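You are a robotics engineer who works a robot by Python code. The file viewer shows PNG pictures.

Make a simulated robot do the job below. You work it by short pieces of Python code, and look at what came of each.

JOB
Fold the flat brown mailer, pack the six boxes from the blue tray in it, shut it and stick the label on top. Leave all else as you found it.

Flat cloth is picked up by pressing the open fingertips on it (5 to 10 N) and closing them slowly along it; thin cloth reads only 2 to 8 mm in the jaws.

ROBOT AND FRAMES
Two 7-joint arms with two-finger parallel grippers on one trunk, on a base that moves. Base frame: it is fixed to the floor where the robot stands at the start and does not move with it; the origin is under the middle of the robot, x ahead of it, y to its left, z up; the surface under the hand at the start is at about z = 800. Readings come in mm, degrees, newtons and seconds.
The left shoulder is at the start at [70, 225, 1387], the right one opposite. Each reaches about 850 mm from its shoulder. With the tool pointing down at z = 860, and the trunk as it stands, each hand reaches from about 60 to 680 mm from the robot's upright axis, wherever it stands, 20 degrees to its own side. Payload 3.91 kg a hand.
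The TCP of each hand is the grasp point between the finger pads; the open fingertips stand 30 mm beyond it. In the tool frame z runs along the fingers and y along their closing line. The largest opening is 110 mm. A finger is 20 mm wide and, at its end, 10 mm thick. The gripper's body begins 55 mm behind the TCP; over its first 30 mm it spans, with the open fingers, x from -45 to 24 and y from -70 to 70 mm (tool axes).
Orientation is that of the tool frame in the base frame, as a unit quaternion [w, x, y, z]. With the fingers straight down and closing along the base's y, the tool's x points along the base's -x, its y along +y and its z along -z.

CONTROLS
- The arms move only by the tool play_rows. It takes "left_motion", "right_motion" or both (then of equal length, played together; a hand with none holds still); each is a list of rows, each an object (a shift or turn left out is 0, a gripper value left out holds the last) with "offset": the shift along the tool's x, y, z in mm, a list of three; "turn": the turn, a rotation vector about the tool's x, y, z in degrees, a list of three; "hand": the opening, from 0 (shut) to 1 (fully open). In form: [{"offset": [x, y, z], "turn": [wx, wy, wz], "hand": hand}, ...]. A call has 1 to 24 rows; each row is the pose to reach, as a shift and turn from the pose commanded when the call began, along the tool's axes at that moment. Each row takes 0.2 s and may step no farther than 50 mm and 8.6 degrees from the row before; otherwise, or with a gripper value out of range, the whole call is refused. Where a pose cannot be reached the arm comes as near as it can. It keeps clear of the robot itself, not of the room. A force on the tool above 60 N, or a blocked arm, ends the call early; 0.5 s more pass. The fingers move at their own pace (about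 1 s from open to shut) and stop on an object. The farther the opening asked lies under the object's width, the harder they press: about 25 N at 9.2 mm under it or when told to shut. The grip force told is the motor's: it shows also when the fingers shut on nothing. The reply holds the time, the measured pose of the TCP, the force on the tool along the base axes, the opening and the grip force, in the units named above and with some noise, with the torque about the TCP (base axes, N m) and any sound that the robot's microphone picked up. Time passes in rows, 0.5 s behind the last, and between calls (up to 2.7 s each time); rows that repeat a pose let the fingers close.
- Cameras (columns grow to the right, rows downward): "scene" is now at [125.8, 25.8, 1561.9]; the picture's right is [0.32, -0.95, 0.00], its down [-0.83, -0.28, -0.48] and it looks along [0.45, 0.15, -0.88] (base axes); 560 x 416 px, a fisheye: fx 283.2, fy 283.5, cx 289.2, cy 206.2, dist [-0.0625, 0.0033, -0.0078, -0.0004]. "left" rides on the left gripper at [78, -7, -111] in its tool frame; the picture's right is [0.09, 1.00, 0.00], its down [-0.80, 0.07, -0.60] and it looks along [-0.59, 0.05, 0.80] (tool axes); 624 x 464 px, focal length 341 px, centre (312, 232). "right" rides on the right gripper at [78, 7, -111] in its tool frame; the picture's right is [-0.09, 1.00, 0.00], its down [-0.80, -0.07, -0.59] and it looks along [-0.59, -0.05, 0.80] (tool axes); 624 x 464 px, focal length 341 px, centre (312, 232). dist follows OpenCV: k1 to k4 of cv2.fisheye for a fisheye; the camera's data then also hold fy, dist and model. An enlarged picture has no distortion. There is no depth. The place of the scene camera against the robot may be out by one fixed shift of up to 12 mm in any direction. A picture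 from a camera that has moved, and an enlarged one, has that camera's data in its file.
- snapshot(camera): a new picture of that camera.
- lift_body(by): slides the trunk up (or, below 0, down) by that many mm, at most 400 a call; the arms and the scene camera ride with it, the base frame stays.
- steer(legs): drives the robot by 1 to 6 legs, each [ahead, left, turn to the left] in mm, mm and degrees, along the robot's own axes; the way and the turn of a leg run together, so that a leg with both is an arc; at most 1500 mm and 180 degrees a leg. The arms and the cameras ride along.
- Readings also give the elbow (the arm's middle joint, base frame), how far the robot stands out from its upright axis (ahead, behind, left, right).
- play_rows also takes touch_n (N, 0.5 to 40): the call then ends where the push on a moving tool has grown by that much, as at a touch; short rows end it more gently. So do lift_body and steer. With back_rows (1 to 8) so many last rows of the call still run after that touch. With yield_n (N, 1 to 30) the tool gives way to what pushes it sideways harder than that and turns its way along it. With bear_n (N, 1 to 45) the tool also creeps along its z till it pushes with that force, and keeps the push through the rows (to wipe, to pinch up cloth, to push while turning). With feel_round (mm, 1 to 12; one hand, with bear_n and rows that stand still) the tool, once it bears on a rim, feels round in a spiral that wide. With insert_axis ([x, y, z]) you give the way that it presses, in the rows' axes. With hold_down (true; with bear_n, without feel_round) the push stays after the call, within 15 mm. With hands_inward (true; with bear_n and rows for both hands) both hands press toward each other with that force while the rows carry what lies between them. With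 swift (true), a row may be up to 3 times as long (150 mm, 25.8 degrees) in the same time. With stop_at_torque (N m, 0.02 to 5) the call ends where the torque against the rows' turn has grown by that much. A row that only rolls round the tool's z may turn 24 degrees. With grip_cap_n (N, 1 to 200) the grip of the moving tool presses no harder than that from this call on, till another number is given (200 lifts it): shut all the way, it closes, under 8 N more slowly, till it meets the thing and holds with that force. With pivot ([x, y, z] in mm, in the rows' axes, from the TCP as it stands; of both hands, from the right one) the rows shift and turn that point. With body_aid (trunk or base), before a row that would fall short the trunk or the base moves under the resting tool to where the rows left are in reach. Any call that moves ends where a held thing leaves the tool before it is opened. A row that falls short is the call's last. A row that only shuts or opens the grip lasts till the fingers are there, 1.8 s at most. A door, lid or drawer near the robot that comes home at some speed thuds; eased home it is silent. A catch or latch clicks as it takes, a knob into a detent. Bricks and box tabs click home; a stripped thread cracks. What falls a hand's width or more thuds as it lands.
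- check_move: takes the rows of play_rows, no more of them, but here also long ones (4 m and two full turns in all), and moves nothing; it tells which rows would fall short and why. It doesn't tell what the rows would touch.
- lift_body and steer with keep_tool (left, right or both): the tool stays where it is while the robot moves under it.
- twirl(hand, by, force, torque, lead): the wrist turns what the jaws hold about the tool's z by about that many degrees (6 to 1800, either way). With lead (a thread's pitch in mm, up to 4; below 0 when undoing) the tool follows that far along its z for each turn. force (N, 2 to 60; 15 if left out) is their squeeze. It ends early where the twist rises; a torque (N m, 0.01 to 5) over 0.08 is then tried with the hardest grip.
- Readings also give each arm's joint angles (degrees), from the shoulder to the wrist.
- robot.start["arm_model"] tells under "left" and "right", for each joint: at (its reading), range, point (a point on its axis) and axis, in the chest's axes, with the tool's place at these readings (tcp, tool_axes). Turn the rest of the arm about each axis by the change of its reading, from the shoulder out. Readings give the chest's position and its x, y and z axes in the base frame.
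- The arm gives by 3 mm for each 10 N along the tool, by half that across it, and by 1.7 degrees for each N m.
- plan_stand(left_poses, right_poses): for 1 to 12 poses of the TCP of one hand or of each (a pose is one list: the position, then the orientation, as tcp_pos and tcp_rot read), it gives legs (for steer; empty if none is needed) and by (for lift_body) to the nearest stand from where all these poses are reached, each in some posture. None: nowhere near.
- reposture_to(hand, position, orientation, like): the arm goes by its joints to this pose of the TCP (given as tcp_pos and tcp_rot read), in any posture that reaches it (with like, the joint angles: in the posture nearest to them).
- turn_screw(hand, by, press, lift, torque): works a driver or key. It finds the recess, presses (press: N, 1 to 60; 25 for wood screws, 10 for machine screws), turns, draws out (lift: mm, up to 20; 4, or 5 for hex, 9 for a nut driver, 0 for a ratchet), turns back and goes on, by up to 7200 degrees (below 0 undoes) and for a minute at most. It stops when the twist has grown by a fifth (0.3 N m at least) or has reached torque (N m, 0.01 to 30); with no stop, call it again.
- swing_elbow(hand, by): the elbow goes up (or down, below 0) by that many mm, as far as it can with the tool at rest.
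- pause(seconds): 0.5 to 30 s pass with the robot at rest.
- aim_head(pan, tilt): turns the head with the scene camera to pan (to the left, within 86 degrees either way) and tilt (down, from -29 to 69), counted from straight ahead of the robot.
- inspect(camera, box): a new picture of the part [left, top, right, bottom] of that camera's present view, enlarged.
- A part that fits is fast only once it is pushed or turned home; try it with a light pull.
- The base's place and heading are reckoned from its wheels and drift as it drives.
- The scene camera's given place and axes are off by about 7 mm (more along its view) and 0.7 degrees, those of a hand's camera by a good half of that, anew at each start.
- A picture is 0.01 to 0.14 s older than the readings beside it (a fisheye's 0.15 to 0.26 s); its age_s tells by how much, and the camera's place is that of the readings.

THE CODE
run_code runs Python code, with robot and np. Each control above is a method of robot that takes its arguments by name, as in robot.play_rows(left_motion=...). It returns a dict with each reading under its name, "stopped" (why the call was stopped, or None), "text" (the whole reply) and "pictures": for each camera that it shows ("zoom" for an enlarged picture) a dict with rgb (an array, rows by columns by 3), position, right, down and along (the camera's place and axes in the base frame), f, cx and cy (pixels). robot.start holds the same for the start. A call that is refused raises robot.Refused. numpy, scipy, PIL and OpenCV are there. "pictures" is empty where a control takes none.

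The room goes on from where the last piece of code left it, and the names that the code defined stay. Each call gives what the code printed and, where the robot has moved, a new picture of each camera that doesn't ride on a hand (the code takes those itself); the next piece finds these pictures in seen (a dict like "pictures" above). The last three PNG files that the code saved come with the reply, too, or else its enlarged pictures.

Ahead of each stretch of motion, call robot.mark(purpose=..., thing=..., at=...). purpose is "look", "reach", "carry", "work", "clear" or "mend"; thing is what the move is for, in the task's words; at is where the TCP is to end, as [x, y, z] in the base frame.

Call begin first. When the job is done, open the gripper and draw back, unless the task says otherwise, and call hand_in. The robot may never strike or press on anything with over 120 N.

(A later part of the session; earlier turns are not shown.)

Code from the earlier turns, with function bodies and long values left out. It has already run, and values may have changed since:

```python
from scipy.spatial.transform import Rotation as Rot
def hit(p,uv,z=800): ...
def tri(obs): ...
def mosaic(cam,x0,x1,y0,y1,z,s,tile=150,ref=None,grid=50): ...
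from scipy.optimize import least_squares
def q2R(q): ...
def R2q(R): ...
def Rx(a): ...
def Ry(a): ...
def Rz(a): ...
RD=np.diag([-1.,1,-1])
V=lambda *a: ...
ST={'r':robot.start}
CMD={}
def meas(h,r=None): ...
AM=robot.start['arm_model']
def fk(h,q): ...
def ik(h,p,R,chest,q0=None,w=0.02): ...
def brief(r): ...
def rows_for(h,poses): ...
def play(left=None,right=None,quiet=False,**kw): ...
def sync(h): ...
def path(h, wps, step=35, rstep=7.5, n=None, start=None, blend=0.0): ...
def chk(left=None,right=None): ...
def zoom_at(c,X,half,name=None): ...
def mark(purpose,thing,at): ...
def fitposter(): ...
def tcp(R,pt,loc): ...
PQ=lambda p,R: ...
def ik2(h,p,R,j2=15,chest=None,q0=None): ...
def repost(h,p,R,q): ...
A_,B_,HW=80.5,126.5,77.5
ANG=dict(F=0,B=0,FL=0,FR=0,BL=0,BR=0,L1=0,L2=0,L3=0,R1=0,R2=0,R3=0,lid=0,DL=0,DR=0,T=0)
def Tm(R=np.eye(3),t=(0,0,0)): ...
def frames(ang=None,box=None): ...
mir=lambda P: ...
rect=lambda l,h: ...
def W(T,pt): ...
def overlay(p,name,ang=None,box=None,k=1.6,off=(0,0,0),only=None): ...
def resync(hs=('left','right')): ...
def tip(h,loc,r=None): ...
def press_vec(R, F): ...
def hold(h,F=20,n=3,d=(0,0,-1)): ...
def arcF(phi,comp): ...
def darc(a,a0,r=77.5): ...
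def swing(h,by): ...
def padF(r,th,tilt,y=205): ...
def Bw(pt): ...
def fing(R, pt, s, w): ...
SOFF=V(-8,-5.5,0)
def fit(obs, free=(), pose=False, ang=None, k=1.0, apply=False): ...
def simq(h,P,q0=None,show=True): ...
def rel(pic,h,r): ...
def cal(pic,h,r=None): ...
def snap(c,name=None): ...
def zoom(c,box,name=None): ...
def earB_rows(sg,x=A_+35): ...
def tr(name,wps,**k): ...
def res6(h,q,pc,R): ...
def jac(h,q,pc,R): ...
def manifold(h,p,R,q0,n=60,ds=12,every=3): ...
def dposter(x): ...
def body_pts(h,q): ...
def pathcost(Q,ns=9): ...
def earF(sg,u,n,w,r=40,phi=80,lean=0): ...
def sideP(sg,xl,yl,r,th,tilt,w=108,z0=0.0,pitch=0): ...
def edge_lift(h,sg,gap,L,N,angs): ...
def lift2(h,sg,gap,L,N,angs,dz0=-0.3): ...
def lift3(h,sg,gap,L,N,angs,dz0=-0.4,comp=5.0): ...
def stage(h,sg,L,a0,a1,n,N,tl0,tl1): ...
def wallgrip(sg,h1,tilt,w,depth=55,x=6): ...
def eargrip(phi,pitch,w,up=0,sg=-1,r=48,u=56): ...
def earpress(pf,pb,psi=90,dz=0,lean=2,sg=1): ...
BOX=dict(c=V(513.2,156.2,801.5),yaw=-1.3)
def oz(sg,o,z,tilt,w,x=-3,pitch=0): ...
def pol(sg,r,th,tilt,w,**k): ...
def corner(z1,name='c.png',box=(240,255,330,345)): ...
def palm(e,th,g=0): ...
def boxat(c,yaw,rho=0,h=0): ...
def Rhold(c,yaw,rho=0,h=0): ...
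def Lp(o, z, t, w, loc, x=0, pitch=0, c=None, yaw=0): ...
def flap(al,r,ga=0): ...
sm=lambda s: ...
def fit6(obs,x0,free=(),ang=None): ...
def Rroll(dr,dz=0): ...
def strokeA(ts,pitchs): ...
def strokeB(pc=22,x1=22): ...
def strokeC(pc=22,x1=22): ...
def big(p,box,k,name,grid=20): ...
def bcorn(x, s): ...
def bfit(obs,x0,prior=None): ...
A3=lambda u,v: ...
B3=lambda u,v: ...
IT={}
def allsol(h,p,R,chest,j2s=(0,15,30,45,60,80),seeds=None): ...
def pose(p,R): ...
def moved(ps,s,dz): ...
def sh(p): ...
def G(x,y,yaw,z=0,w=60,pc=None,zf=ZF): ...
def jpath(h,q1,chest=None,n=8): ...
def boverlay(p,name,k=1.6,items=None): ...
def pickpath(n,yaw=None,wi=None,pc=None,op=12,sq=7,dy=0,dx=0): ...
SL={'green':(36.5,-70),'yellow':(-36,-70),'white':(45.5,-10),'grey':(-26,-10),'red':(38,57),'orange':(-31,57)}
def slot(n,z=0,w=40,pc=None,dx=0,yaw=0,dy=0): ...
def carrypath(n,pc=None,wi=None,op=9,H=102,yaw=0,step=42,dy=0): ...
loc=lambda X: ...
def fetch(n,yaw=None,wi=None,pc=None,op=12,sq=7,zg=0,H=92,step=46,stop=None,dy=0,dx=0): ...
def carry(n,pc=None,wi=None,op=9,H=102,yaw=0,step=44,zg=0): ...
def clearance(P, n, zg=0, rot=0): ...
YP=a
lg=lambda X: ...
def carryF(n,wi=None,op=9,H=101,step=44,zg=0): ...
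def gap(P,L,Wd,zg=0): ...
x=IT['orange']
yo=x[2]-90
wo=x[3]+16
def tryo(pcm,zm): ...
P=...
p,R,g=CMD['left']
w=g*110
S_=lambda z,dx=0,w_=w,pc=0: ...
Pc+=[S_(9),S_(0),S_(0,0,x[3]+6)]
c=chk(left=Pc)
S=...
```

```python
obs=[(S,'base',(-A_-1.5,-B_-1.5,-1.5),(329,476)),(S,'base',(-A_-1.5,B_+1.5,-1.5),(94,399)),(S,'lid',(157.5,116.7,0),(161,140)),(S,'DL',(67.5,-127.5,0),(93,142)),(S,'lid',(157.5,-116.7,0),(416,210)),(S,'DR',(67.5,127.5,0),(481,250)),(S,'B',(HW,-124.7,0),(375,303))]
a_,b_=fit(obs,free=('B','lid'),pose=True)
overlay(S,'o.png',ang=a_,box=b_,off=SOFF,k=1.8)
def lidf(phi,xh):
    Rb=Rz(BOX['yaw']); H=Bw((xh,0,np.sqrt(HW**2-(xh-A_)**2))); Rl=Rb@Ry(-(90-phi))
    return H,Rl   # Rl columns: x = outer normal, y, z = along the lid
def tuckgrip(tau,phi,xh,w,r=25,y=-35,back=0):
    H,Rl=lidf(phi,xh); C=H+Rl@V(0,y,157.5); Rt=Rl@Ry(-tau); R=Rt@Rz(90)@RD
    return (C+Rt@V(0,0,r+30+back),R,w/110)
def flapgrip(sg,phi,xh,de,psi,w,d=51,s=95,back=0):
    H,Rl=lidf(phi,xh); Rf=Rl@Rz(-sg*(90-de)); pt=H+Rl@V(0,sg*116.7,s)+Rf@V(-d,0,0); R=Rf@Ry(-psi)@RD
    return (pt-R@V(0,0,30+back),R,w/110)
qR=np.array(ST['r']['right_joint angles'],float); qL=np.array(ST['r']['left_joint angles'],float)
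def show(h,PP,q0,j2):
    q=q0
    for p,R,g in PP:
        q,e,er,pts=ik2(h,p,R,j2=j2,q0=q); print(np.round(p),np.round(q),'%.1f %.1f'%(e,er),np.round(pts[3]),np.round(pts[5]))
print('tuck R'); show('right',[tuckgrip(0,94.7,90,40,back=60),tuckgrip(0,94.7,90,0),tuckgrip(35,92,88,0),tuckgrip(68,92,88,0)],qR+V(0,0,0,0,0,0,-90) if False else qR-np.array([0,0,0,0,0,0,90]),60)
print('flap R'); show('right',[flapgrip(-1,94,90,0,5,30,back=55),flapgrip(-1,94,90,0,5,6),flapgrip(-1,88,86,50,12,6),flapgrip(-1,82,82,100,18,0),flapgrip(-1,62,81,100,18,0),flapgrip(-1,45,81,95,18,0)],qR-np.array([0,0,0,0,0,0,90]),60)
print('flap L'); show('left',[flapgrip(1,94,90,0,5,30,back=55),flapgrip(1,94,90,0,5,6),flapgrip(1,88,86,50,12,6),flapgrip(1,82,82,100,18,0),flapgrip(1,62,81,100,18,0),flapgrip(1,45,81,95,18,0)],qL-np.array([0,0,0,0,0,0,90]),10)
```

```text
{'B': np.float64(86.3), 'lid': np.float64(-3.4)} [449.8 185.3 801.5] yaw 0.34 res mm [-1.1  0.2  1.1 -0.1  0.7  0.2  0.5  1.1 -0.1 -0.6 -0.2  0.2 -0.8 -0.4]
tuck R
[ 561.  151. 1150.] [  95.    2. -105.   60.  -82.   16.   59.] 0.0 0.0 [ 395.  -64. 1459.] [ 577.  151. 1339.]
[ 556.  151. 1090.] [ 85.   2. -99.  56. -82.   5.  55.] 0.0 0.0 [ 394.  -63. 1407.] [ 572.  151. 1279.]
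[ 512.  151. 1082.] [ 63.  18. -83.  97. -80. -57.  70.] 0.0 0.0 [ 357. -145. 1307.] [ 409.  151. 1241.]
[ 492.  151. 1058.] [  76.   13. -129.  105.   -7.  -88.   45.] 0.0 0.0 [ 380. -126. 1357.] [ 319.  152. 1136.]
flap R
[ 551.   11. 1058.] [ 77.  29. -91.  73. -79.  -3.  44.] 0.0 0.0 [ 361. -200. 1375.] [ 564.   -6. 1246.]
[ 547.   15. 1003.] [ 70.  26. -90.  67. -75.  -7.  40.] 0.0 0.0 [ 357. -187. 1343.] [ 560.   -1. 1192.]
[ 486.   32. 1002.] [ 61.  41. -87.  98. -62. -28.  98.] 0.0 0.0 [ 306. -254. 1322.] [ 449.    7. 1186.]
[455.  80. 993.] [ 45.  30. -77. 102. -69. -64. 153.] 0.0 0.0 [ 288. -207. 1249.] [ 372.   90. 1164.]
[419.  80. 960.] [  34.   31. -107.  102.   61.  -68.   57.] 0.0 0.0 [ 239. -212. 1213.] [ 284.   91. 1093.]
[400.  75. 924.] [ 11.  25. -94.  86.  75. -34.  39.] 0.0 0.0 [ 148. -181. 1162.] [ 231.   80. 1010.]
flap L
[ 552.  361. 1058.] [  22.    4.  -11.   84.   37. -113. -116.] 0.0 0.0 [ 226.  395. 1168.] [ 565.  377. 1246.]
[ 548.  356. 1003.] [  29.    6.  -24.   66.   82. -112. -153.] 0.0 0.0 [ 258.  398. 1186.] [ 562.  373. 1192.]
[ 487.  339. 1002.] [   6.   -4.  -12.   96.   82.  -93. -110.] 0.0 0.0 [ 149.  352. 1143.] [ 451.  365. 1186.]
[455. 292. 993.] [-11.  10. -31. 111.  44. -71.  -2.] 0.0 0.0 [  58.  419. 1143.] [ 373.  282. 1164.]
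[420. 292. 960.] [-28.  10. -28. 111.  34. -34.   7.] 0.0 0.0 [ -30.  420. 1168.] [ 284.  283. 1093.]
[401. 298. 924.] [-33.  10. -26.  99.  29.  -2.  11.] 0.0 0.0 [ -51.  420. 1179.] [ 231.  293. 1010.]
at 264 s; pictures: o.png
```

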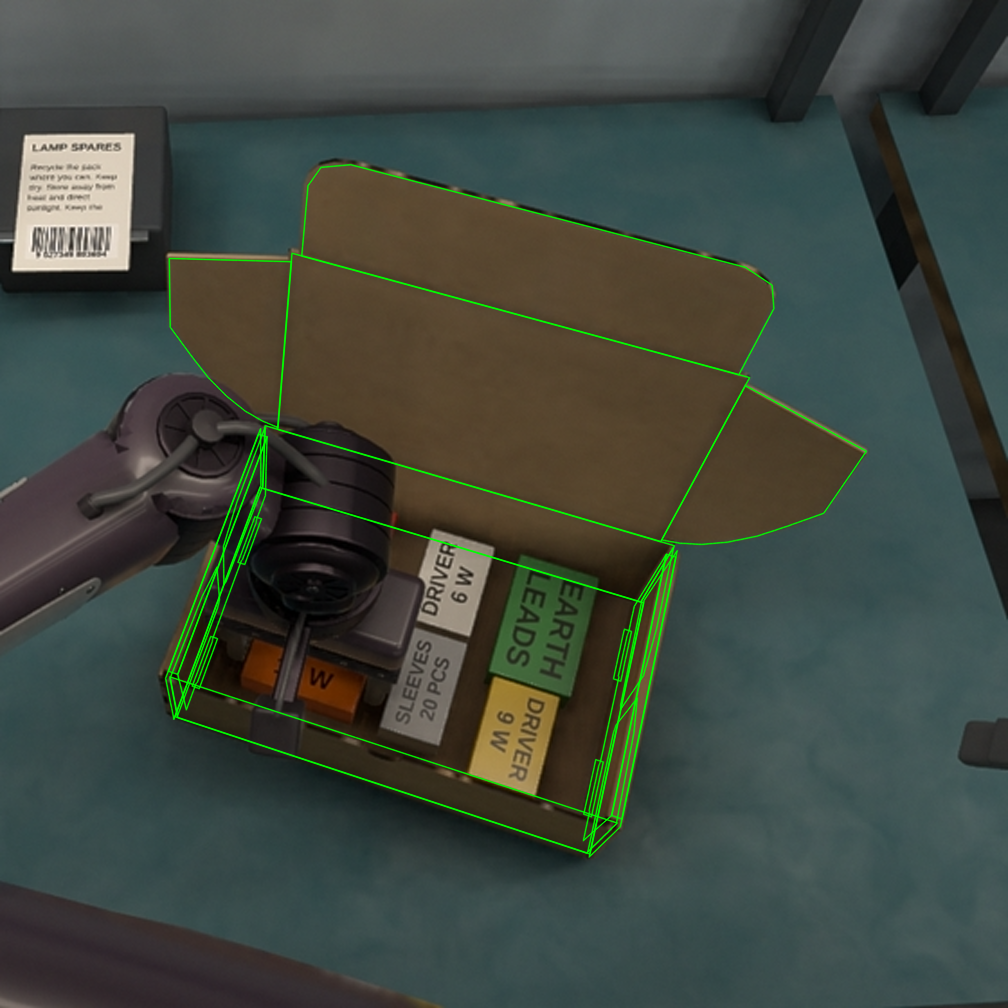

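```python
BOX.update({'c':V(449.4,185.6,801.5),'yaw':0.1}); ANG.update({'B':85,'lid':-1})
PH0,XH0=96,87.5
YT=-65
a1=tuckgrip(8,PH0,XH0,52,y=YT,back=62); a2=tuckgrip(5,PH0,XH0,46,y=YT,back=0)
for v in(a1,a2): print(np.round(v[0]),np.round(v[0]+v[1]@V(0,v[2]*55,30)),np.round(v[0]+v[1]@V(0,-v[2]*55,30)))
H,Rl=lidf(PH0,XH0); print('crease',H+Rl@V(0,0,157.5),'top',H+Rl@V(0,0,228))
PR=path('right',[(V(455,-10,1120),Ry(-14)@Rz(50)@RD,0.45),(a1[0]+V(-12,-14,6),a1[1],a1[2]),a1],step=42,blend=0.6)
pl,Rl_,gl=CMD['left']
Lw=flapgrip(1,82,84,0,4,44,back=70)
PL=[(pl+V(0,0,14),Rl_,gl)]; PL+=path('left',[(pl+V(0,2,70),Rl_,gl),(V(440,300,985),Ry(-12)@Rz(-30)@RD,0.5),(Lw[0]+V(-40,14,0),Ry(-6)@Lw[1],Lw[2])],start=PL[-1],blend=0.6)
n=max(len(PL),len(PR)); print(len(PL),len(PR))
PR=path('right',[(V(455,-10,1120),Ry(-14)@Rz(50)@RD,0.45),(a1[0]+V(-12,-14,6),a1[1],a1[2]),a1],n=n,blend=0.6)
chk(left=PL,right=PR)
C1=[tuckgrip(t,np.interp(t,[0,68],[PH0,93]),XH0,0,y=YT) for t in np.arange(12,69,8)]
chk(right=PR[1::2]+[a1,a2]+C1)
simq('right',PR[1::2]+[a1,a2]+C1); simq('left',PL[1::2]+PL[-1:])
```

```text
[ 549.  121. 1152.] [ 524.  121. 1121.] [ 576.  121. 1123.]
[ 554.  121. 1090.] [ 531.  121. 1061.] [ 577.  121. 1060.]
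crease [ 553.4  185.8 1035.3] top [ 560.7  185.8 1105.4]
15 14
every row is in reach
every row is in reach
1 [ 432.  -85. 1018.] [  84.   65. -119.  116.  -42.  -20.  120.] 0.0 [ 235. -338. 1414.]
2 [ 440.  -61. 1052.] [  90.   60. -118.  119.  -52.  -20.  118.] 0.0 [ 263. -323. 1428.]
3 [ 447.  -36. 1085.] [  95.   53. -116.  120.  -60.  -19.  117.] 0.0 [ 292. -301. 1446.]
4 [ 456.  -11. 1117.] [ 100.   45. -114.  120.  -67.  -16.  113.] 0.0 [ 319. -272. 1467.]
5 [ 480.   25. 1132.] [ 101.   36. -112.  112.  -69.   -7.  102.] 0.0 [ 344. -236. 1479.]
6 [ 506.   62. 1144.] [ 102.   27. -111.  101.  -70.    2.   89.] 0.0 [ 366. -193. 1489.]
7 [ 533.  100. 1155.] [ 103.   17. -112.   88.  -71.   11.   74.] 0.0 [ 382. -141. 1498.]
8 [ 549.  121. 1152.] [ 102.   11. -113.   80.  -71.   14.   70.] 0.0 [ 388. -111. 1495.]
9 [ 554.  121. 1090.] [  96.    7. -117.   72.  -67.   14.   66.] 0.0 [ 395.  -93. 1458.]
10 [ 546.  121. 1090.] [  97.   11. -116.   82.  -64.    4.   72.] 0.0 [ 392. -113. 1464.]
11 [ 537.  121. 1089.] [  97.   13. -117.   91.  -61.   -8.   78.] 0.0 [ 390. -125. 1467.]
12 [ 528.  121. 1086.] [  98.   14. -119.   98.  -59.  -19.   83.] 0.0 [ 389. -129. 1468.]
13 [ 520.  121. 1083.] [  97.   13. -122.  103.  -58.  -31.   88.] 0.0 [ 390. -125. 1465.]
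14 [ 513.  121. 1078.] [  96.   11. -124.  106.  -58.  -43.   93.] 0.0 [ 393. -115. 1456.]
15 [ 506.  121. 1072.] [  93.    8. -127.  107.  -61.  -55.   99.] 0.0 [ 395. -100. 1440.]
16 [ 500.  121. 1066.] [  86.    6. -127.  105.  -67.  -68.  105.] 0.0 [ 394.  -91. 1408.]
17 [ 495.  121. 1059.] [  77.    8. -124.  102.  -70.  -84.  104.] 0.0 [ 385.  -99. 1362.]
1 [419. 247. 887.] [  5.   9. -22.  82. -58. -78.  79.] 0.0 [ 142.  415. 1143.]
2 [426. 265. 933.] [  2.   6. -14.  91. -70. -85.  74.] 0.0 [ 127.  403. 1140.]
3 [436. 289. 969.] [  1.   6.  -9.  98. -81. -85.  67.] 0.0 [ 123.  407. 1140.]
4 [443. 310. 997.] [ -2.  -1.   2. 104. -82. -90.  42.] 0.0 [ 107.  375. 1138.]
5 [ 450.  328. 1018.] [ -2. -11.  13. 107. -82. -95.  14.] 0.0 [ 107.  326. 1142.]
6 [ 456.  347. 1040.] [   2.  -20.   24.  110.  -82. -101.  -14.] 0.0 [ 123.  282. 1154.]
7 [ 463.  365. 1061.] [   1.  -21.   24.  115.  -62. -101.  -49.] 0.0 [ 118.  277. 1155.]
8 [ 466.  374. 1072.] [   1.  -21.   24.  116.  -53. -102.  -66.] 0.0 [ 119.  277. 1155.]
at 264 s; pictures: scene
```

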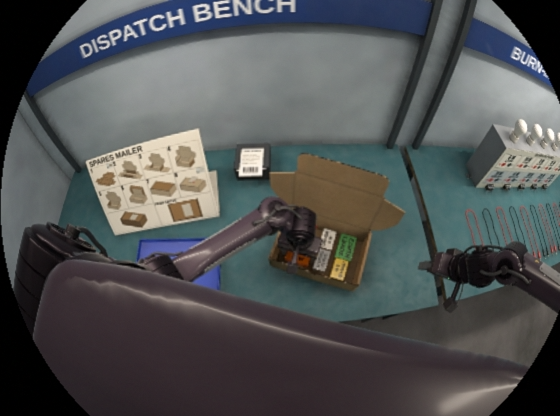

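```python
def swiv(h,pts,chest):
    S_=pts[1]; Wp=pts[5]; El=pts[3]; a=(Wp-S_)/np.linalg.norm(Wp-S_); dn=V(0,0,-1)+a*a[2]; dn/=np.linalg.norm(dn); out=np.cross(a,dn)*(1 if h=='left' else -1)
    e=El-S_; return np.degrees(np.arctan2(e@out,e@dn))
def iksw(h,p,R,sw,q0,chest=None):
    chest=np.array(ST['r']['chest position']) if chest is None else chest
    m=AM[h]; rg=np.array(m['range']); q0=np.clip(np.array(q0,float),rg[:,0]+3,rg[:,1]-3); pc=np.asarray(p)-chest
    def f(q):
        a,B,pts=fk(h,q); return np.r_[a-pc,np.degrees(Rot.from_matrix(R@B.T).as_rotvec())*3,0.3*(swiv(h,pts,chest)-sw)]
    s=least_squares(f,q0,bounds=(rg[:,0]+2,rg[:,1]-2)); return s.x,np.abs(s.fun).max()
SW=[flapgrip(1,84,84,0,0,6),flapgrip(1,82,82,50,8,6),flapgrip(1,80,81,100,15,0),flapgrip(1,64,81,100,15,0),flapgrip(1,48,81,95,15,0)]
for ps in SW:
    print(np.round(ps[0]))
    q=np.array([70,26,-90,67,-75,-7,40.])
    for sw in(80,60,45,30,15,0):
        q_,e=iksw('left',ps[0],ps[1],sw,q)
        if e>0.5: q_,e=iksw('left',ps[0],ps[1],sw,[0,15,-30,100,30,-60,0])
        if e<0.5: q=q_; print('   ',sw,np.round(q).astype(int))
```

```text
[ 520.  353. 1003.]
    80 [ 50  40 -64  85 -79 -33  34]
    0 [  5   0  -2  96  -4 -95 -83]
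[472. 338. 997.]
    80 [ 41  50 -65 104 -64 -37  84]
    60 [ 21  41 -38 102 -74 -48  74]
    45 [ 13  32 -22 101 -80 -56  66]
    0 [  0  -1  10 101 -76 -83  27]
[452. 292. 991.]
    80 [ 48  44 -82 109 -58 -56 145]
    60 [ 25  42 -56 109 -56 -65 126]
    45 [ 10  36 -40 110 -47 -71 105]
    30 [ -3  29 -32 113 -19 -75  69]
    15 [-10  18 -32 112  26 -74  20]
    0 [-12   5 -28 110  50 -70 -12]
[424. 292. 965.]
    80 [  46   48 -111  113   23  -66   93]
    60 [ 20  47 -85 112  37 -61  64]
    45 [  4  42 -66 112  40 -57  47]
    30 [ -9  33 -51 112  41 -52  32]
    15 [-19  23 -39 112  38 -47  20]
    0 [-25  11 -29 112  35 -43   8]
[404. 297. 932.]
    80 [  37   35 -125   97   76  -54   59]
    60 [  19   40 -100   98   68  -42   48]
    45 [  3  39 -80 100  61 -34  40]
    30 [-11  34 -61 101  53 -26  32]
    15 [-22  26 -45 102  44 -20  23]
    0 [-30  16 -32 103  34 -15  14]
at 264 s; pictures: none, as the robot has not moved
```

```python
PL=[(pl+V(0,0,14),Rl_,gl)]; PL+=path('left',[(pl+V(0,2,72),Ry(-4)@Rl_,gl),(V(435,300,955),Ry(-12)@Rz(-15)@RD,0.5),(V(450,350,985),Ry(-16)@Rz(-35)@RD,0.4)],start=PL[-1],blend=0.6,n=13)
PR=path('right',[(V(455,-10,1120),Ry(-14)@Rz(50)@RD,0.45),(a1[0]+V(-12,-14,6),a1[1],a1[2]),a1],n=14,blend=0.6)
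c=chk(left=PL,right=PR)
if 'every row' in c['text']:
    mark('reach','mailer front flap',PR[-1][0]); r=play(left=PL,right=PR)
    b=snap('right','r.png'); overlay(b,'o.png',k=1.5,only=('lid','T','DL','DR','B')); S=zoom('scene',[240,130,420,310],'z.png')
```

```text
every row is in reach
t=269.0 stopped=None
 l p=[451.  351.1 984.2] dp=[ 1.   1.1 -0.8] dR=[-0.1  0.   0.1] F=[-0.2, 0.4, 0.0] T=[0.02, 0.03, 0.01] w=44.0 g=0.1 q=[4, 30, -19, 106, -75, -66, 65] el=[132, 524, 1177]
 r p=[ 548.2  119.2 1151.7] dp=[-1.2 -1.6 -0.5] dR=[0.2 0.1 0.2] F=[0.6, -0.8, 0.1] T=[0.01, 0.02, -0.02] w=51.8 g=0.2 q=[104, 12, -114, 83, -69, 14, 71] el=[387, -115, 1498]
  > left joints allow a turn about the tool's z of: [270.0, -260.0]
  > right joints allow a turn about the tool's z of: [110.0, -260.0]
at 269 s; pictures: scene, r.png, o.png, z.png
```

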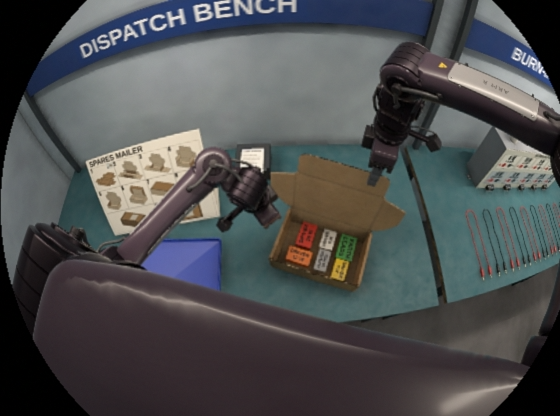

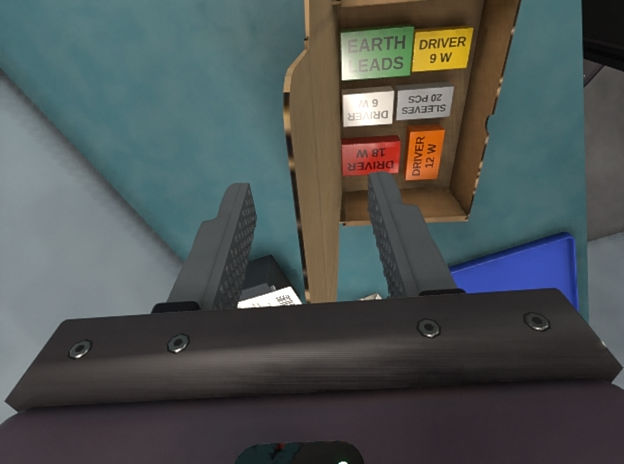

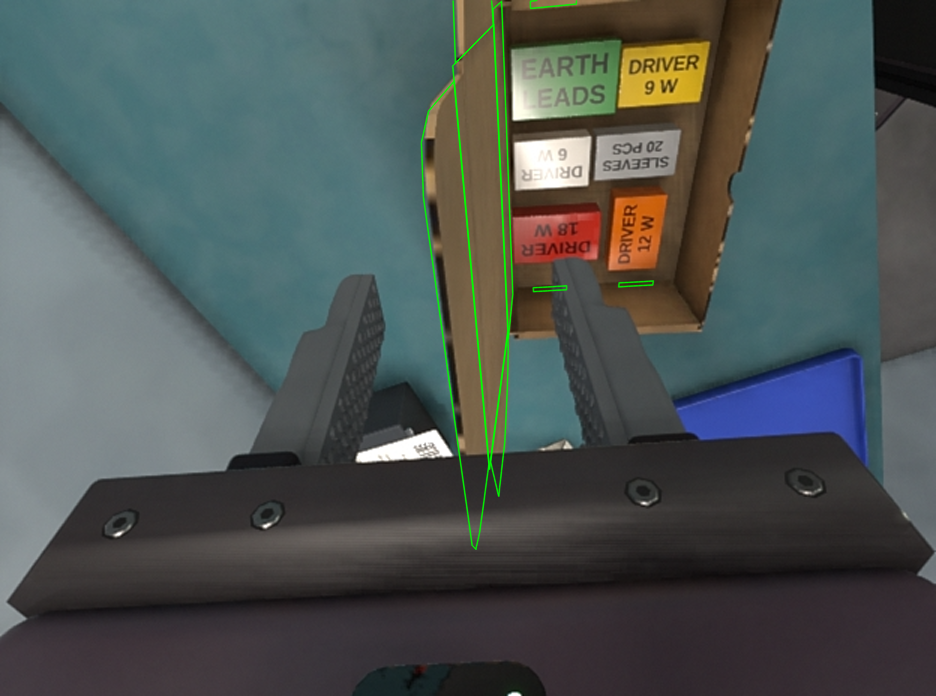

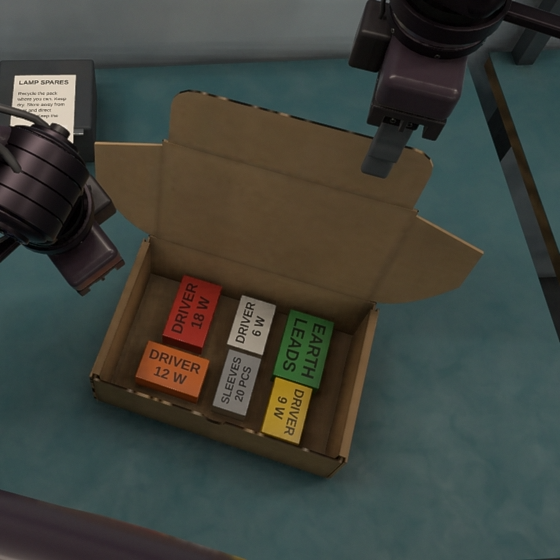

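```python
PH0=95.6
P=[tuckgrip(t,PH0,XH0,w,y=YT,back=bk) for t,w,bk in[(6,50,42),(4,44,18),(3,30,3),(3,12,0)]]
P+=[tuckgrip(3,PH0,XH0,0,y=YT)]
P+=[tuckgrip(t,np.interp(t,[0,68],[PH0,93.5]),XH0,0,y=YT) for t in(7,13,20,27,34,41,48,55,62,67,69)]
c=chk(right=P)
if 'every row' in c['text']:
    mark('work','mailer front flap',P[-1][0]); r=play(right=P)
    b=snap('right','r.png'); S=zoom('scene',[240,110,440,310],'z.png')
```

```text
every row is in reach
t=273.2 stopped=None
 l p=[450.7 351.5 984.2] dp=[ 0.7  1.5 -0.8] dR=[-0.  -0.   0.1] F=[0.1, -0.5, 0.6] T=[0.02, -0.02, -0.03] w=44.0 g=0.2 q=[4, 29, -18, 106, -76, -66, 66] el=[132, 522, 1171]
 r p=[ 496.5  119.1 1059.5] dp=[-0.1 -1.6  0.8] dR=[ 0.1 -0.1  0.4] F=[-0.5, -2.7, 3.9] T=[0.17, 0.15, 0.19] w=2.3 g=25.0 q=[78, 10, -124, 104, -70, -85, 104] el=[386, -104, 1361]
  > right joints allow a turn about the tool's z of: [210.0, -290.0]
at 273 s; pictures: scene, r.png, z.png
```

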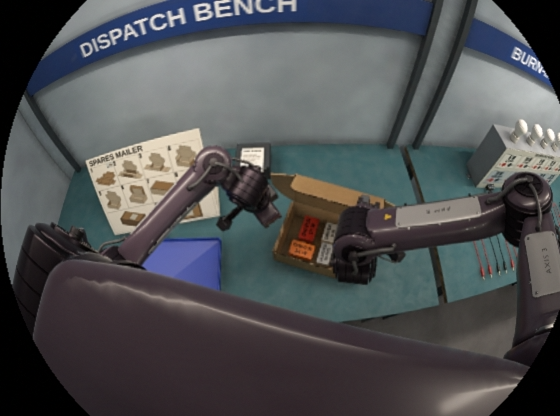

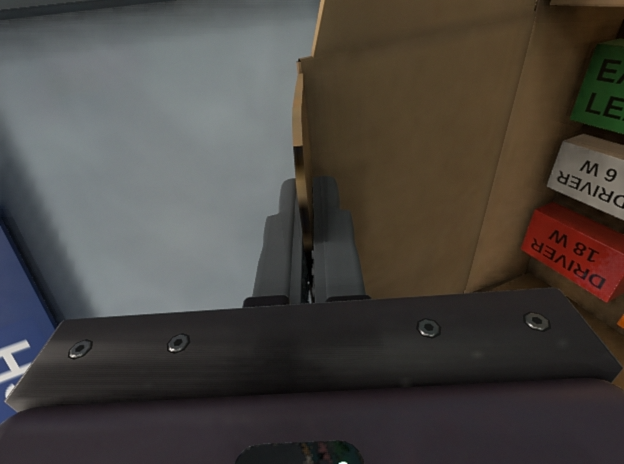

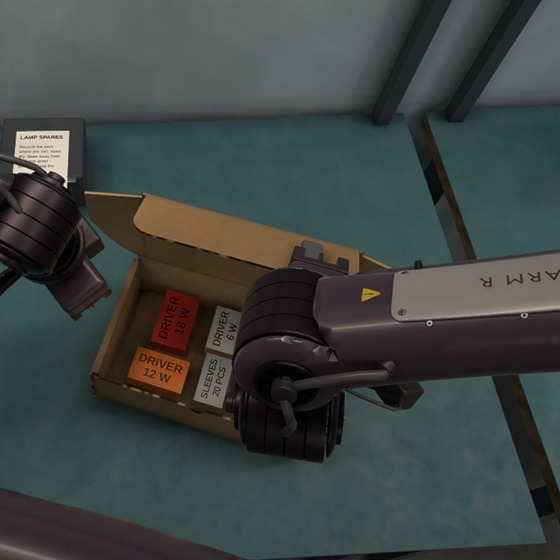

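```python
PS,DD=17,45
def fg(sg,phi,xh,de,w,back=0,dz=0):
    p,R,g=flapgrip(sg,phi,xh,de,PS,w,d=DD,s=95,back=back); return (p+V(0,0,dz),R,g)
PE=[tuckgrip(t,94,XH0,w,y=y,back=bk) for t,w,y,bk in[(66,14,YT,0),(59,26,YT,1),(51,36,YT-3,3),(43,42,YT-12,6),(36,44,YT-28,9),(29,44,YT-48,10)]]
preR=fg(-1,94,XH0,0,44,back=62)
PE+=path('right',[(preR[0]+V(-6,4,16),Ry(-8)@preR[1],preR[2]),preR],start=PE[-1],blend=0.4,n=5)
def C2(sg):
    P=[fg(sg,94,XH0,0,w,back=b) for w,b in[(42,40),(38,16),(26,2),(10,0),(0,0)]]
    T=[fg(sg,np.interp(de,[0,100],[94,90]),np.interp(de,[0,100],[XH0,85]),de,0,dz=-1.5*de/100) for de in(5,12,20,28,36,44,52,60,68,76,84,92,98,101)]
    Sg=[fg(sg,ph,np.interp(ph,[70,90],[81,85]),np.interp(ph,[46,62,90],[94,100,101]),0,dz=-2.5) for ph in(87,82,76,70,64,58,52,48,46)]
    return P,T,Sg
P_,T_,S_2=C2(-1)
chk(right=PE); chk(right=PE[1::2]+[PE[-1],P_[-1]]+T_[1::2]+S_2)
for p,R,g in PE: print(np.round(p+R@V(0,0,30)),end='')
print(); simq('right',PE[1::2]+[PE[-1],P_[-1]]+T_[1::2]+S_2)
```

```text
every row is in reach
right hand would fall short: row 23 (row 23: joint 3, 7 at its end (1 is at the shoulder); short by 5.0 mm and 2.0 degrees; another posture of the arm reaches the last pose; with body_aid the robot looks for a place from which the rows are in reach)
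[ 526.  121. 1048.][ 527.  121. 1051.][ 528.  118. 1055.][ 529.  109. 1060.][ 530.   93. 1065.][ 533.   73. 1068.][ 537.   56. 1062.][ 540.   40. 1057.][ 543.   24. 1052.][ 546.   10. 1046.][ 548.    6. 1033.]
1 [ 502.  121. 1068.] [  85.   11. -123.  107.  -64.  -68.   97.] 0.0 [ 391. -113. 1399.]
2 [ 510.  109. 1083.] [  91.   19. -117.  108.  -62.  -46.   86.] 0.0 [ 384. -152. 1429.]
3 [ 521.   73. 1095.] [  94.   27. -113.  106.  -63.  -27.   76.] 0.0 [ 370. -192. 1445.]
4 [ 533.   36. 1086.] [  93.   38. -112.  102.  -55.  -10.   61.] 0.0 [ 342. -241. 1439.]
5 [ 545.    2. 1075.] [  91.   42. -112.   91.  -54.    9.   50.] 0.0 [ 332. -255. 1430.]
6 [ 550.   -3. 1061.] [  89.   36. -113.   81.  -58.   18.   48.] 0.0 [ 348. -233. 1425.]
7 [ 546.   15. 1002.] [  83.   31. -114.   75.  -52.   15.   47.] 0.0 [ 357. -211. 1392.]
8 [ 533.   16. 1003.] [  81.   36. -111.   83.  -51.    7.   60.] 0.0 [ 345. -231. 1388.]
9 [ 517.   22. 1003.] [  79.   40. -108.   91.  -50.   -3.   77.] 0.0 [ 332. -247. 1381.]
10 [ 504.   30. 1003.] [  76.   41. -106.   97.  -50.  -13.   95.] 0.0 [ 327. -252. 1373.]
11 [ 493.   42. 1003.] [  74.   39. -104.  100.  -53.  -22.  114.] 0.0 [ 329. -245. 1363.]
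12 [ 485.   56. 1002.] [  72.   35. -102.  100.  -58.  -30.  134.] 0.0 [ 338. -227. 1351.]
13 [ 482.   71. 1001.] [ 70.  29. -99.  98. -66. -35. 155.] 0.0 [ 348. -201. 1337.]
14 [ 482.   79. 1001.] [ 69.  26. -98.  95. -71. -37. 167.] 0.0 [ 354. -183. 1330.]
15 [475.  79. 997.] [ 68.  27. -99.  98. -69. -42. 168.] 0.0 [ 351. -187. 1327.]
16 [463.  79. 992.] [  67.   28. -102.  102.  -65.  -49.  169.] 0.0 [ 347. -192. 1323.]
17 [451.  79. 984.] [  66.   28. -107.  105.  -58.  -57.  169.] 0.0 [ 343. -194. 1318.]
18 [439.  78. 975.] [  67.   27. -115.  107.  -50.  -65.  169.] 0.0 [ 347. -189. 1320.]
19 [429.  78. 964.] [  70.   23. -124.  107.  -41.  -72.  170.] 0.0 [ 357. -172. 1326.]
20 [420.  77. 953.] [  71.   17. -134.  105.  -31.  -78.  170.] 0.0 [ 366. -147. 1328.]
21 [412.  75. 941.] [  71.   11. -142.  103.  -23.  -84.  170.] 0.0 [ 370. -117. 1323.]
22 [408.  73. 933.] [  69.    8. -145.  100.  -22.  -88.  170.] 1.0 [ 368. -103. 1312.]
23 [406.  73. 928.] [  67.    8. -145.   98.  -22.  -90.  170.] 2.1 [ 364.  -98. 1303.]
at 273 s; pictures: scene
```

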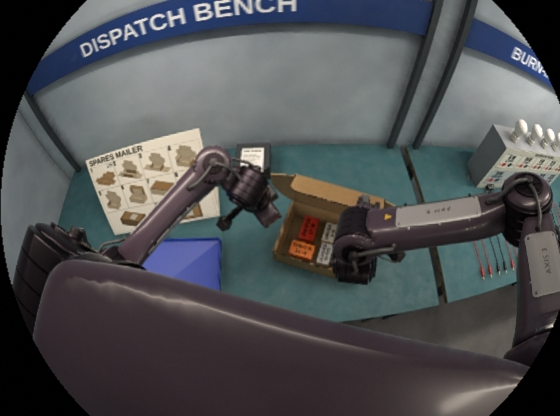

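```python
for h,sg in(('right',-1),('left',1)):
    P_,T_,S_2=C2(sg); pre=fg(sg,94,XH0,0,44,back=62)
    for sw in(85,70,55):
        q,e=iksw(h,pre[0],pre[1],sw,[50,40,-64,85,-75,-33,34]); print(h,sw,np.round(q),round(e,1))
        if e<0.5:
            qq=q; out=[]
            for p,R,g in P_+T_+S_2:
                qq,e,er,pts=ik(h,p,R,np.array(ST['r']['chest position']),qq,w=0.01); out.append(np.r_[qq,e])
            out=np.array(out); print(np.round(out[[4,11,18,21,23,25,27]]).astype(int))
```

```text
right 85 [ 64.  36. -69.  74. -82.  -5.  33.] 0.2
[[  59   32  -73   68  -75   -7   29    0]
 [  46   40  -66   96  -68  -33   90    0]
 [  47   25  -69   93  -82  -54  155    0]
 [  48   34  -87  105  -55  -66  148    0]
 [  65   28 -121  108  -27  -74  152    0]
 [  71   12 -143  103  -16  -84  164    0]
 [  67    8 -145   98  -22  -90  170    2]]
right 70 [ 63.  36. -69.  74. -82.  -6.  33.] 4.5
right 55 [ 62.  36. -68.  74. -82.  -6.  33.] 8.9
left 85 [ 63.  43. -69.  73. -82.  -2.  26.] 1.3
left 70 [ 63.  43. -69.  74. -82.  -2.  26.] 5.6
left 55 [ 62.  43. -68.  74. -82.  -3.  26.] 10.0
at 273 s; pictures: none, as the robot has not moved
```

```python
PS=15
PE=[tuckgrip(t,94,XH0,w,y=y,back=bk) for t,w,y,bk in[(66,14,YT,0),(59,26,YT,1),(51,36,YT-3,3),(43,42,YT-12,6),(36,44,YT-28,9),(29,44,YT-48,10)]]
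preR=fg(-1,94,XH0,0,44,back=58); preL=fg(1,94,XH0,0,44,back=58)
PE+=path('right',[(preR[0]+V(-6,4,18),Ry(-8)@preR[1],preR[2]),preR],start=PE[-1],blend=0.4,n=5)
c=chk(right=PE)
if 'every row' in c['text']:
    mark('reach','mailer right side flap',PE[-1][0]); r=play(right=PE)
    b=snap('right','r.png'); S=zoom('scene',[240,110,440,310],'z.png')
q1,e=iksw('left',preL[0],preL[1],95,[63,43,-69,73,-82,-2,26]); print(q1,e); jpath('left',q1)
```

```text
every row is in reach
t=276.6 stopped=None
 l p=[450.7 350.7 987. ] dp=[0.7 0.7 2. ] dR=[-0.2  0.  -0.1] F=[0.8, 0.7, -0.5] T=[-0.04, 0.0, 0.02] w=44.0 g=0.0 q=[4, 30, -19, 106, -74, -66, 64] el=[133, 524, 1178]
 r p=[ 550.1   -0.9 1057.9] dp=[ 0.3 -2.2 -0.3] dR=[0.1 0.4 0.2] F=[-0.3, -0.3, 0.1] T=[0.0, 0.01, 0.0] w=43.7 g=0.1 q=[95, 34, -122, 83, -52, 20, 52] el=[354, -222, 1448]
  > right joints allow a turn about the tool's z of: [130.0, -240.0]
[ 67.8  42.8 -78.3  74.8 -78.2   0.6  29.5] 3.410605131648481e-13
0.00 tip [459. 349. 960.] z [ 0.3 -0.  -1. ] cam [ 358.  394. 1077.] el [ 136.  524. 1179.] poster 238
0.12 tip [475. 315. 963.] z [ 0.3 -0.1 -1. ] cam [ 387.  384. 1079.] el [ 170.  529. 1190.] poster 263
0.25 tip [487. 293. 966.] z [ 0.2 -0.2 -1. ] cam [ 414.  379. 1081.] el [ 202.  534. 1205.] poster 281
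0.38 tip [495. 282. 970.] z [ 0.2 -0.2 -1. ] cam [ 440.  380. 1085.] el [ 231.  540. 1223.] poster 290
0.50 tip [503. 281. 975.] z [ 0.1 -0.2 -1. ] cam [ 465.  387. 1091.] el [ 256.  545. 1246.] poster 290
0.62 tip [512. 291. 982.] z [ 0.1 -0.2 -1. ] cam [ 489.  400. 1099.] el [ 277.  551. 1271.] poster 282
0.75 tip [522. 309. 993.] z [ 0.  -0.2 -1. ] cam [ 513.  419. 1110.] el [ 294.  556. 1298.] poster 267
0.88 tip [ 534.  333. 1009.] z [-0.  -0.2 -1. ] cam [ 535.  444. 1125.] el [ 307.  562. 1327.] poster 248
1.00 tip [ 547.  362. 1029.] z [-0.1 -0.3 -1. ] cam [ 555.  474. 1145.] el [ 316.  568. 1356.] poster 225
at 277 s; pictures: scene, r.png, z.png
```

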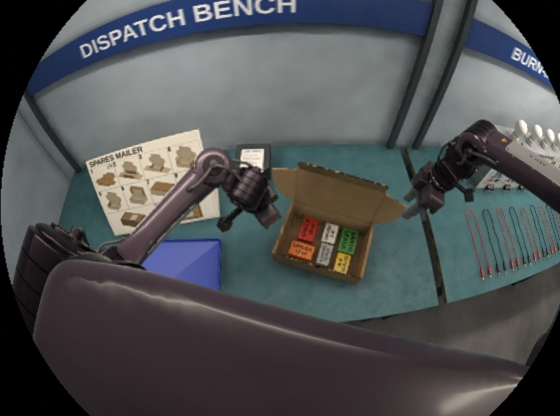

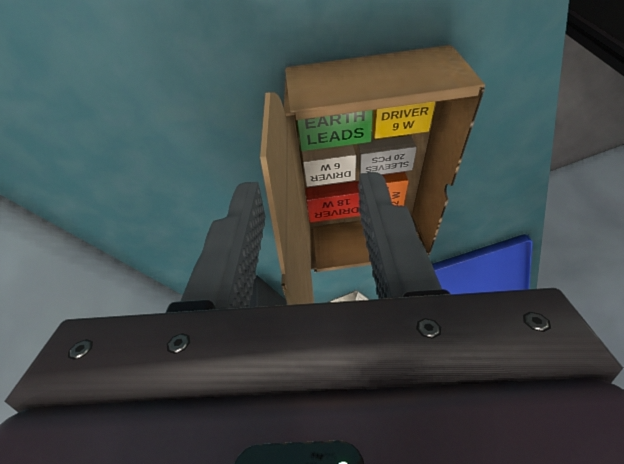

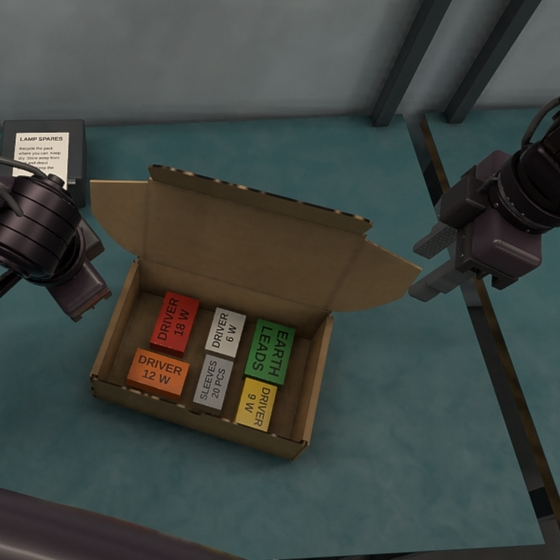

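```python
obs=[(S,'base',(-A_-1.5,-B_-1.5,-1.5),(293,461)),(S,'base',(-A_-1.5,B_+1.5,-1.5),(93,396)),(S,'DL',(67.5,-127.5,0),(91,181)),(S,'DR',(67.5,127.5,0),(421,267)),(S,'lid',(157.5,-116.7,0),(366,236)),
(b,'base',(-A_,-B_-1.5,-1.5),(451,45)),(b,'base',(A_,-B_-1.5,-1.5),(285,68)),(b,'DR',(67.5,127.5,0),(264,153)),(b,'DR',(68,69,0),(268,93)),(S,'T',(70.5,92,0),(160,167)),(S,'T',(70.5,-92,0),(357,217))]
a_,b_=fit(obs,free=('B','lid','T'),pose=True)
overlay(S,'o.png',ang=a_,box=b_,off=SOFF,k=1.8); overlay(b,'o2.png',ang=a_,box=b_,k=1.5)
```

```text
{'B': np.float64(86.8), 'lid': np.float64(-2.1), 'T': np.float64(29.1)} [471.2 184.2 801.5] yaw 0.73 res mm [-1.2 -0.   0.5  1.7 -0.4  0.4  0.2  3.5 -0.   0.  -3.   1.   2.   0.7
 -2.4  3.6 -0.1  1.2  6.2  1.1 -0.3  0.7]
at 277 s; pictures: o.png, o2.png
```

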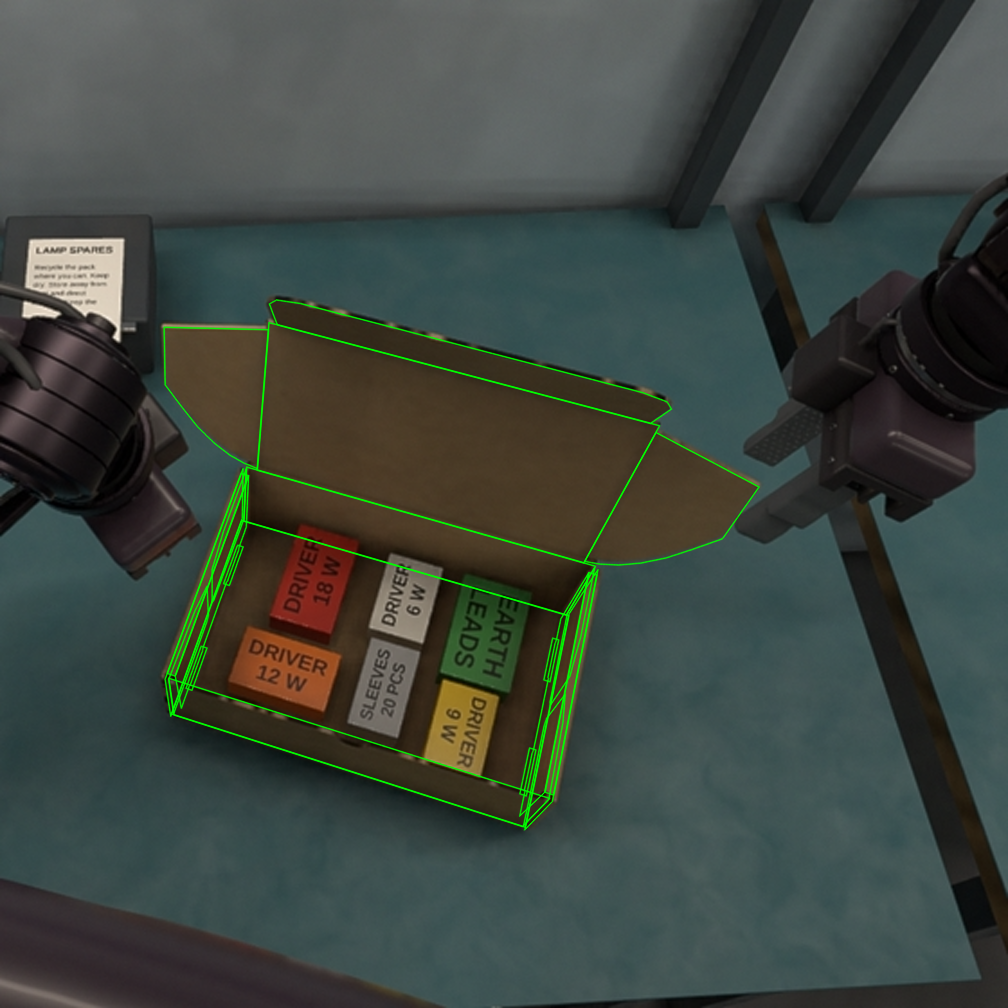

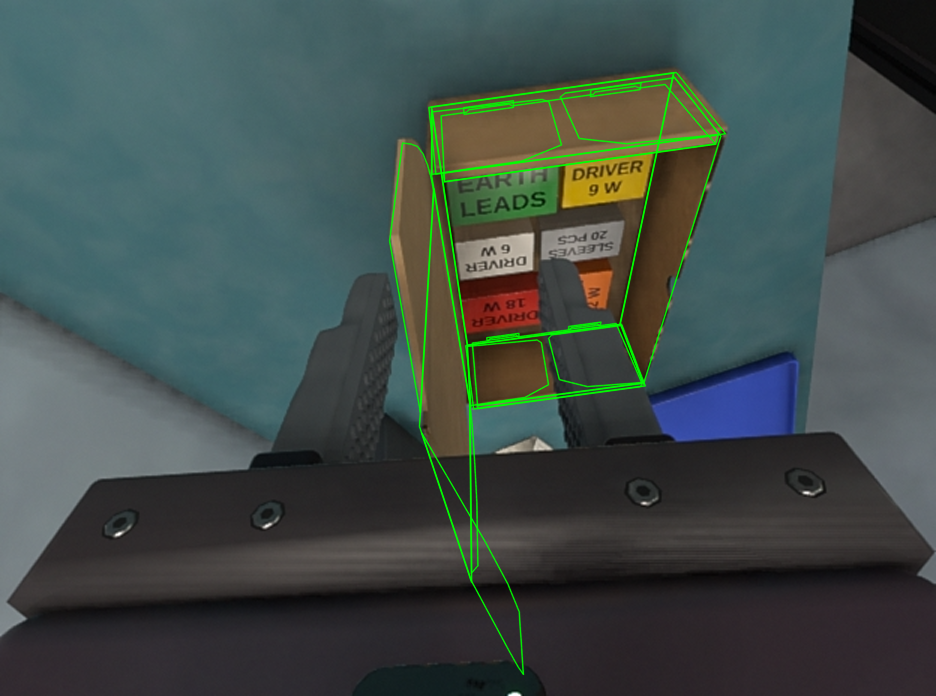

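```python
BOX.update(b_); ANG.update(a_); XH0=85; PH0=95.3
def C2(sg):
    P=[fg(sg,PH0-0.5,XH0,0,w,back=b) for w,b in[(42,40),(38,16),(26,2),(10,0),(0,0)]]
    T=[fg(sg,np.interp(de,[0,100],[PH0-0.5,91]),np.interp(de,[0,100],[XH0,84]),de,0,dz=-1.5*de/100) for de in(5,12,20,28,36,44,52,60,68,76,84,92,98,101)]
    Sg=[fg(sg,ph,np.interp(ph,[72,90],[81,84]),np.interp(ph,[50,62,90],[95,100,101]),0,dz=-2.5) for ph in(88,83,77,71,65,59,54,51)]
    return P,T,Sg
preR=fg(-1,PH0-0.5,XH0,0,44,back=58); preL=fg(1,PH0-0.5,XH0,0,44,back=58)
AL=path('left',[(V(490,385,1050),Ry(-10)@Rx(-8)@Rz(-62)@RD,0.4),(preL[0]+V(-14,4,12),Ry(-3)@preL[1],0.4),preL],blend=0.5,step=30,rstep=6.5)
AR=path('right',[preR],n=len(AL)); print(len(AL))
for p,R,g in AL: print(np.round(p+R@V(0,-22,30)),np.round(p+R@V(0,22,30)))
PLs=C2(1); PRs=C2(-1)
chk(left=AL,right=AR)
sub=lambda A,X: A[1::3]+[A[-1],X[0][-1]]+X[1][1::2]+X[2]
chk(left=sub(AL,PLs),right=sub(AR,PRs)); simq('left',sub(AL,PLs))
```

```text
10
[452. 340. 967.] [480. 373. 973.]
[459. 348. 981.] [490. 378. 987.]
[465. 356. 995.] [ 499.  383. 1000.]
[ 471.  365. 1009.] [ 509.  388. 1014.]
[ 480.  370. 1020.] [ 519.  389. 1024.]
[ 492.  369. 1025.] [ 533.  384. 1028.]
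[ 504.  368. 1030.] [ 546.  379. 1031.]
[ 516.  367. 1035.] [ 559.  373. 1035.]
[ 528.  366. 1040.] [ 572.  368. 1039.]
[ 545.  362. 1031.] [ 589.  362. 1028.]
every row is in reach
every row is in reach
1 [ 467.  365. 1013.] [ 15.  39. -26. 104. -82. -51.  66.] 0.0 [ 178.  561. 1215.]
2 [ 495.  384. 1051.] [ 35.  50. -42. 100. -82. -29.  56.] 0.0 [ 227.  599. 1281.]
3 [ 536.  377. 1064.] [ 54.  46. -59.  84. -82. -13.  37.] 0.0 [ 281.  585. 1320.]
4 [ 569.  370. 1058.] [ 66.  38. -73.  66. -82.  -2.  25.] 0.0 [ 328.  548. 1347.]
5 [ 564.  355. 1002.] [ 62.  34. -76.  61. -75.  -3.  23.] 0.0 [ 329.  532. 1324.]
6 [ 552.  354. 1003.] [ 58.  39. -72.  71. -73.  -8.  38.] 0.0 [ 310.  552. 1317.]
7 [ 537.  348. 1004.] [ 54.  43. -69.  81. -70. -14.  57.] 0.0 [ 290.  570. 1309.]
8 [ 524.  340. 1004.] [ 50.  45. -67.  88. -68. -22.  75.] 0.0 [ 277.  577. 1302.]
9 [ 514.  328. 1004.] [ 47.  44. -66.  93. -68. -30.  94.] 0.0 [ 272.  575. 1292.]
10 [ 507.  314. 1003.] [ 46.  41. -65.  95. -71. -38. 113.] 0.0 [ 274.  563. 1281.]
11 [ 504.  300. 1003.] [ 45.  36. -64.  94. -75. -45. 133.] 0.0 [ 283.  543. 1269.]
12 [ 504.  291. 1002.] [ 45.  33. -64.  92. -79. -48. 145.] 0.0 [ 290.  528. 1263.]
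13 [497. 291. 999.] [ 43.  35. -65.  95. -75. -51. 144.] 0.0 [ 280.  537. 1261.]
14 [486. 291. 993.] [ 41.  39. -69. 101. -65. -55. 141.] 0.0 [ 266.  553. 1262.]
15 [473. 291. 986.] [ 42.  44. -77. 106. -49. -60. 134.] 0.0 [ 255.  572. 1272.]
16 [461. 291. 977.] [ 48.  47. -93. 110. -27. -63. 127.] 0.0 [ 260.  584. 1291.]
17 [451. 291. 967.] [  58.   45. -115.  110.   -4.  -66.  121.] 0.0 [ 286.  577. 1315.]
18 [442. 293. 956.] [  68.   36. -136.  108.   15.  -69.  121.] 0.0 [ 327.  543. 1335.]
19 [436. 294. 946.] [  65.   30. -145.  104.   42.  -71.  104.] 0.0 [ 332.  520. 1316.]
20 [432. 295. 940.] [  59.   29. -145.  100.   59.  -69.   88.] 0.0 [ 321.  513. 1290.]
at 277 s; pictures: scene
```

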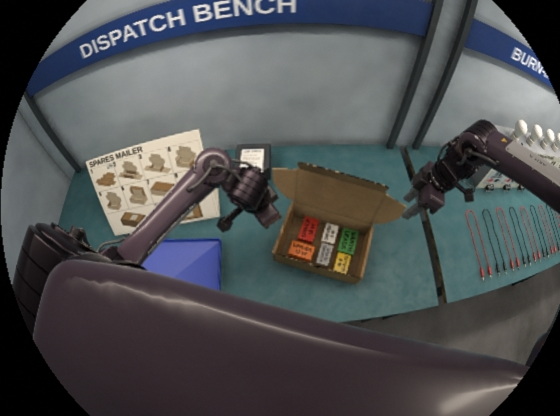

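```python
mark('reach','mailer side flaps',AL[-1][0]); r=play(left=AL,right=AR)
a=snap('left','l.png'); b=snap('right','r.png')
overlay(a,'o.png',k=1.5,only=('lid','DL','T','base')); overlay(b,'o2.png',k=1.5,only=('lid','DR','T','base'))
```

```text
t=279.2 stopped=None
 l p=[ 569.1  369.4 1059.5] dp=[ 0.2 -0.6  1.3] dR=[-0.   0.1 -0.2] F=[0.4, -0.3, -1.4] T=[0.02, 0.02, 0.01] w=44.0 g=0.2 q=[65, 38, -69, 67, -84, -4, 26] el=[320, 552, 1340]
 r p=[ 574.     0.9 1058.9] dp=[ 0.3 -0.1  0.7] dR=[-0.2  0.2  0.2] F=[-0.4, 0.2, -0.3] T=[0.01, -0.03, -0.03] w=43.7 g=0.1 q=[95, 29, -124, 76, -52, 25, 51] el=[366, -201, 1447]
  > left joints allow a turn about the tool's z of: [230.0, -140.0]
  > right joints allow a turn about the tool's z of: [140.0, -240.0]
at 279 s; pictures: scene, r.png, o.png, o2.png
```

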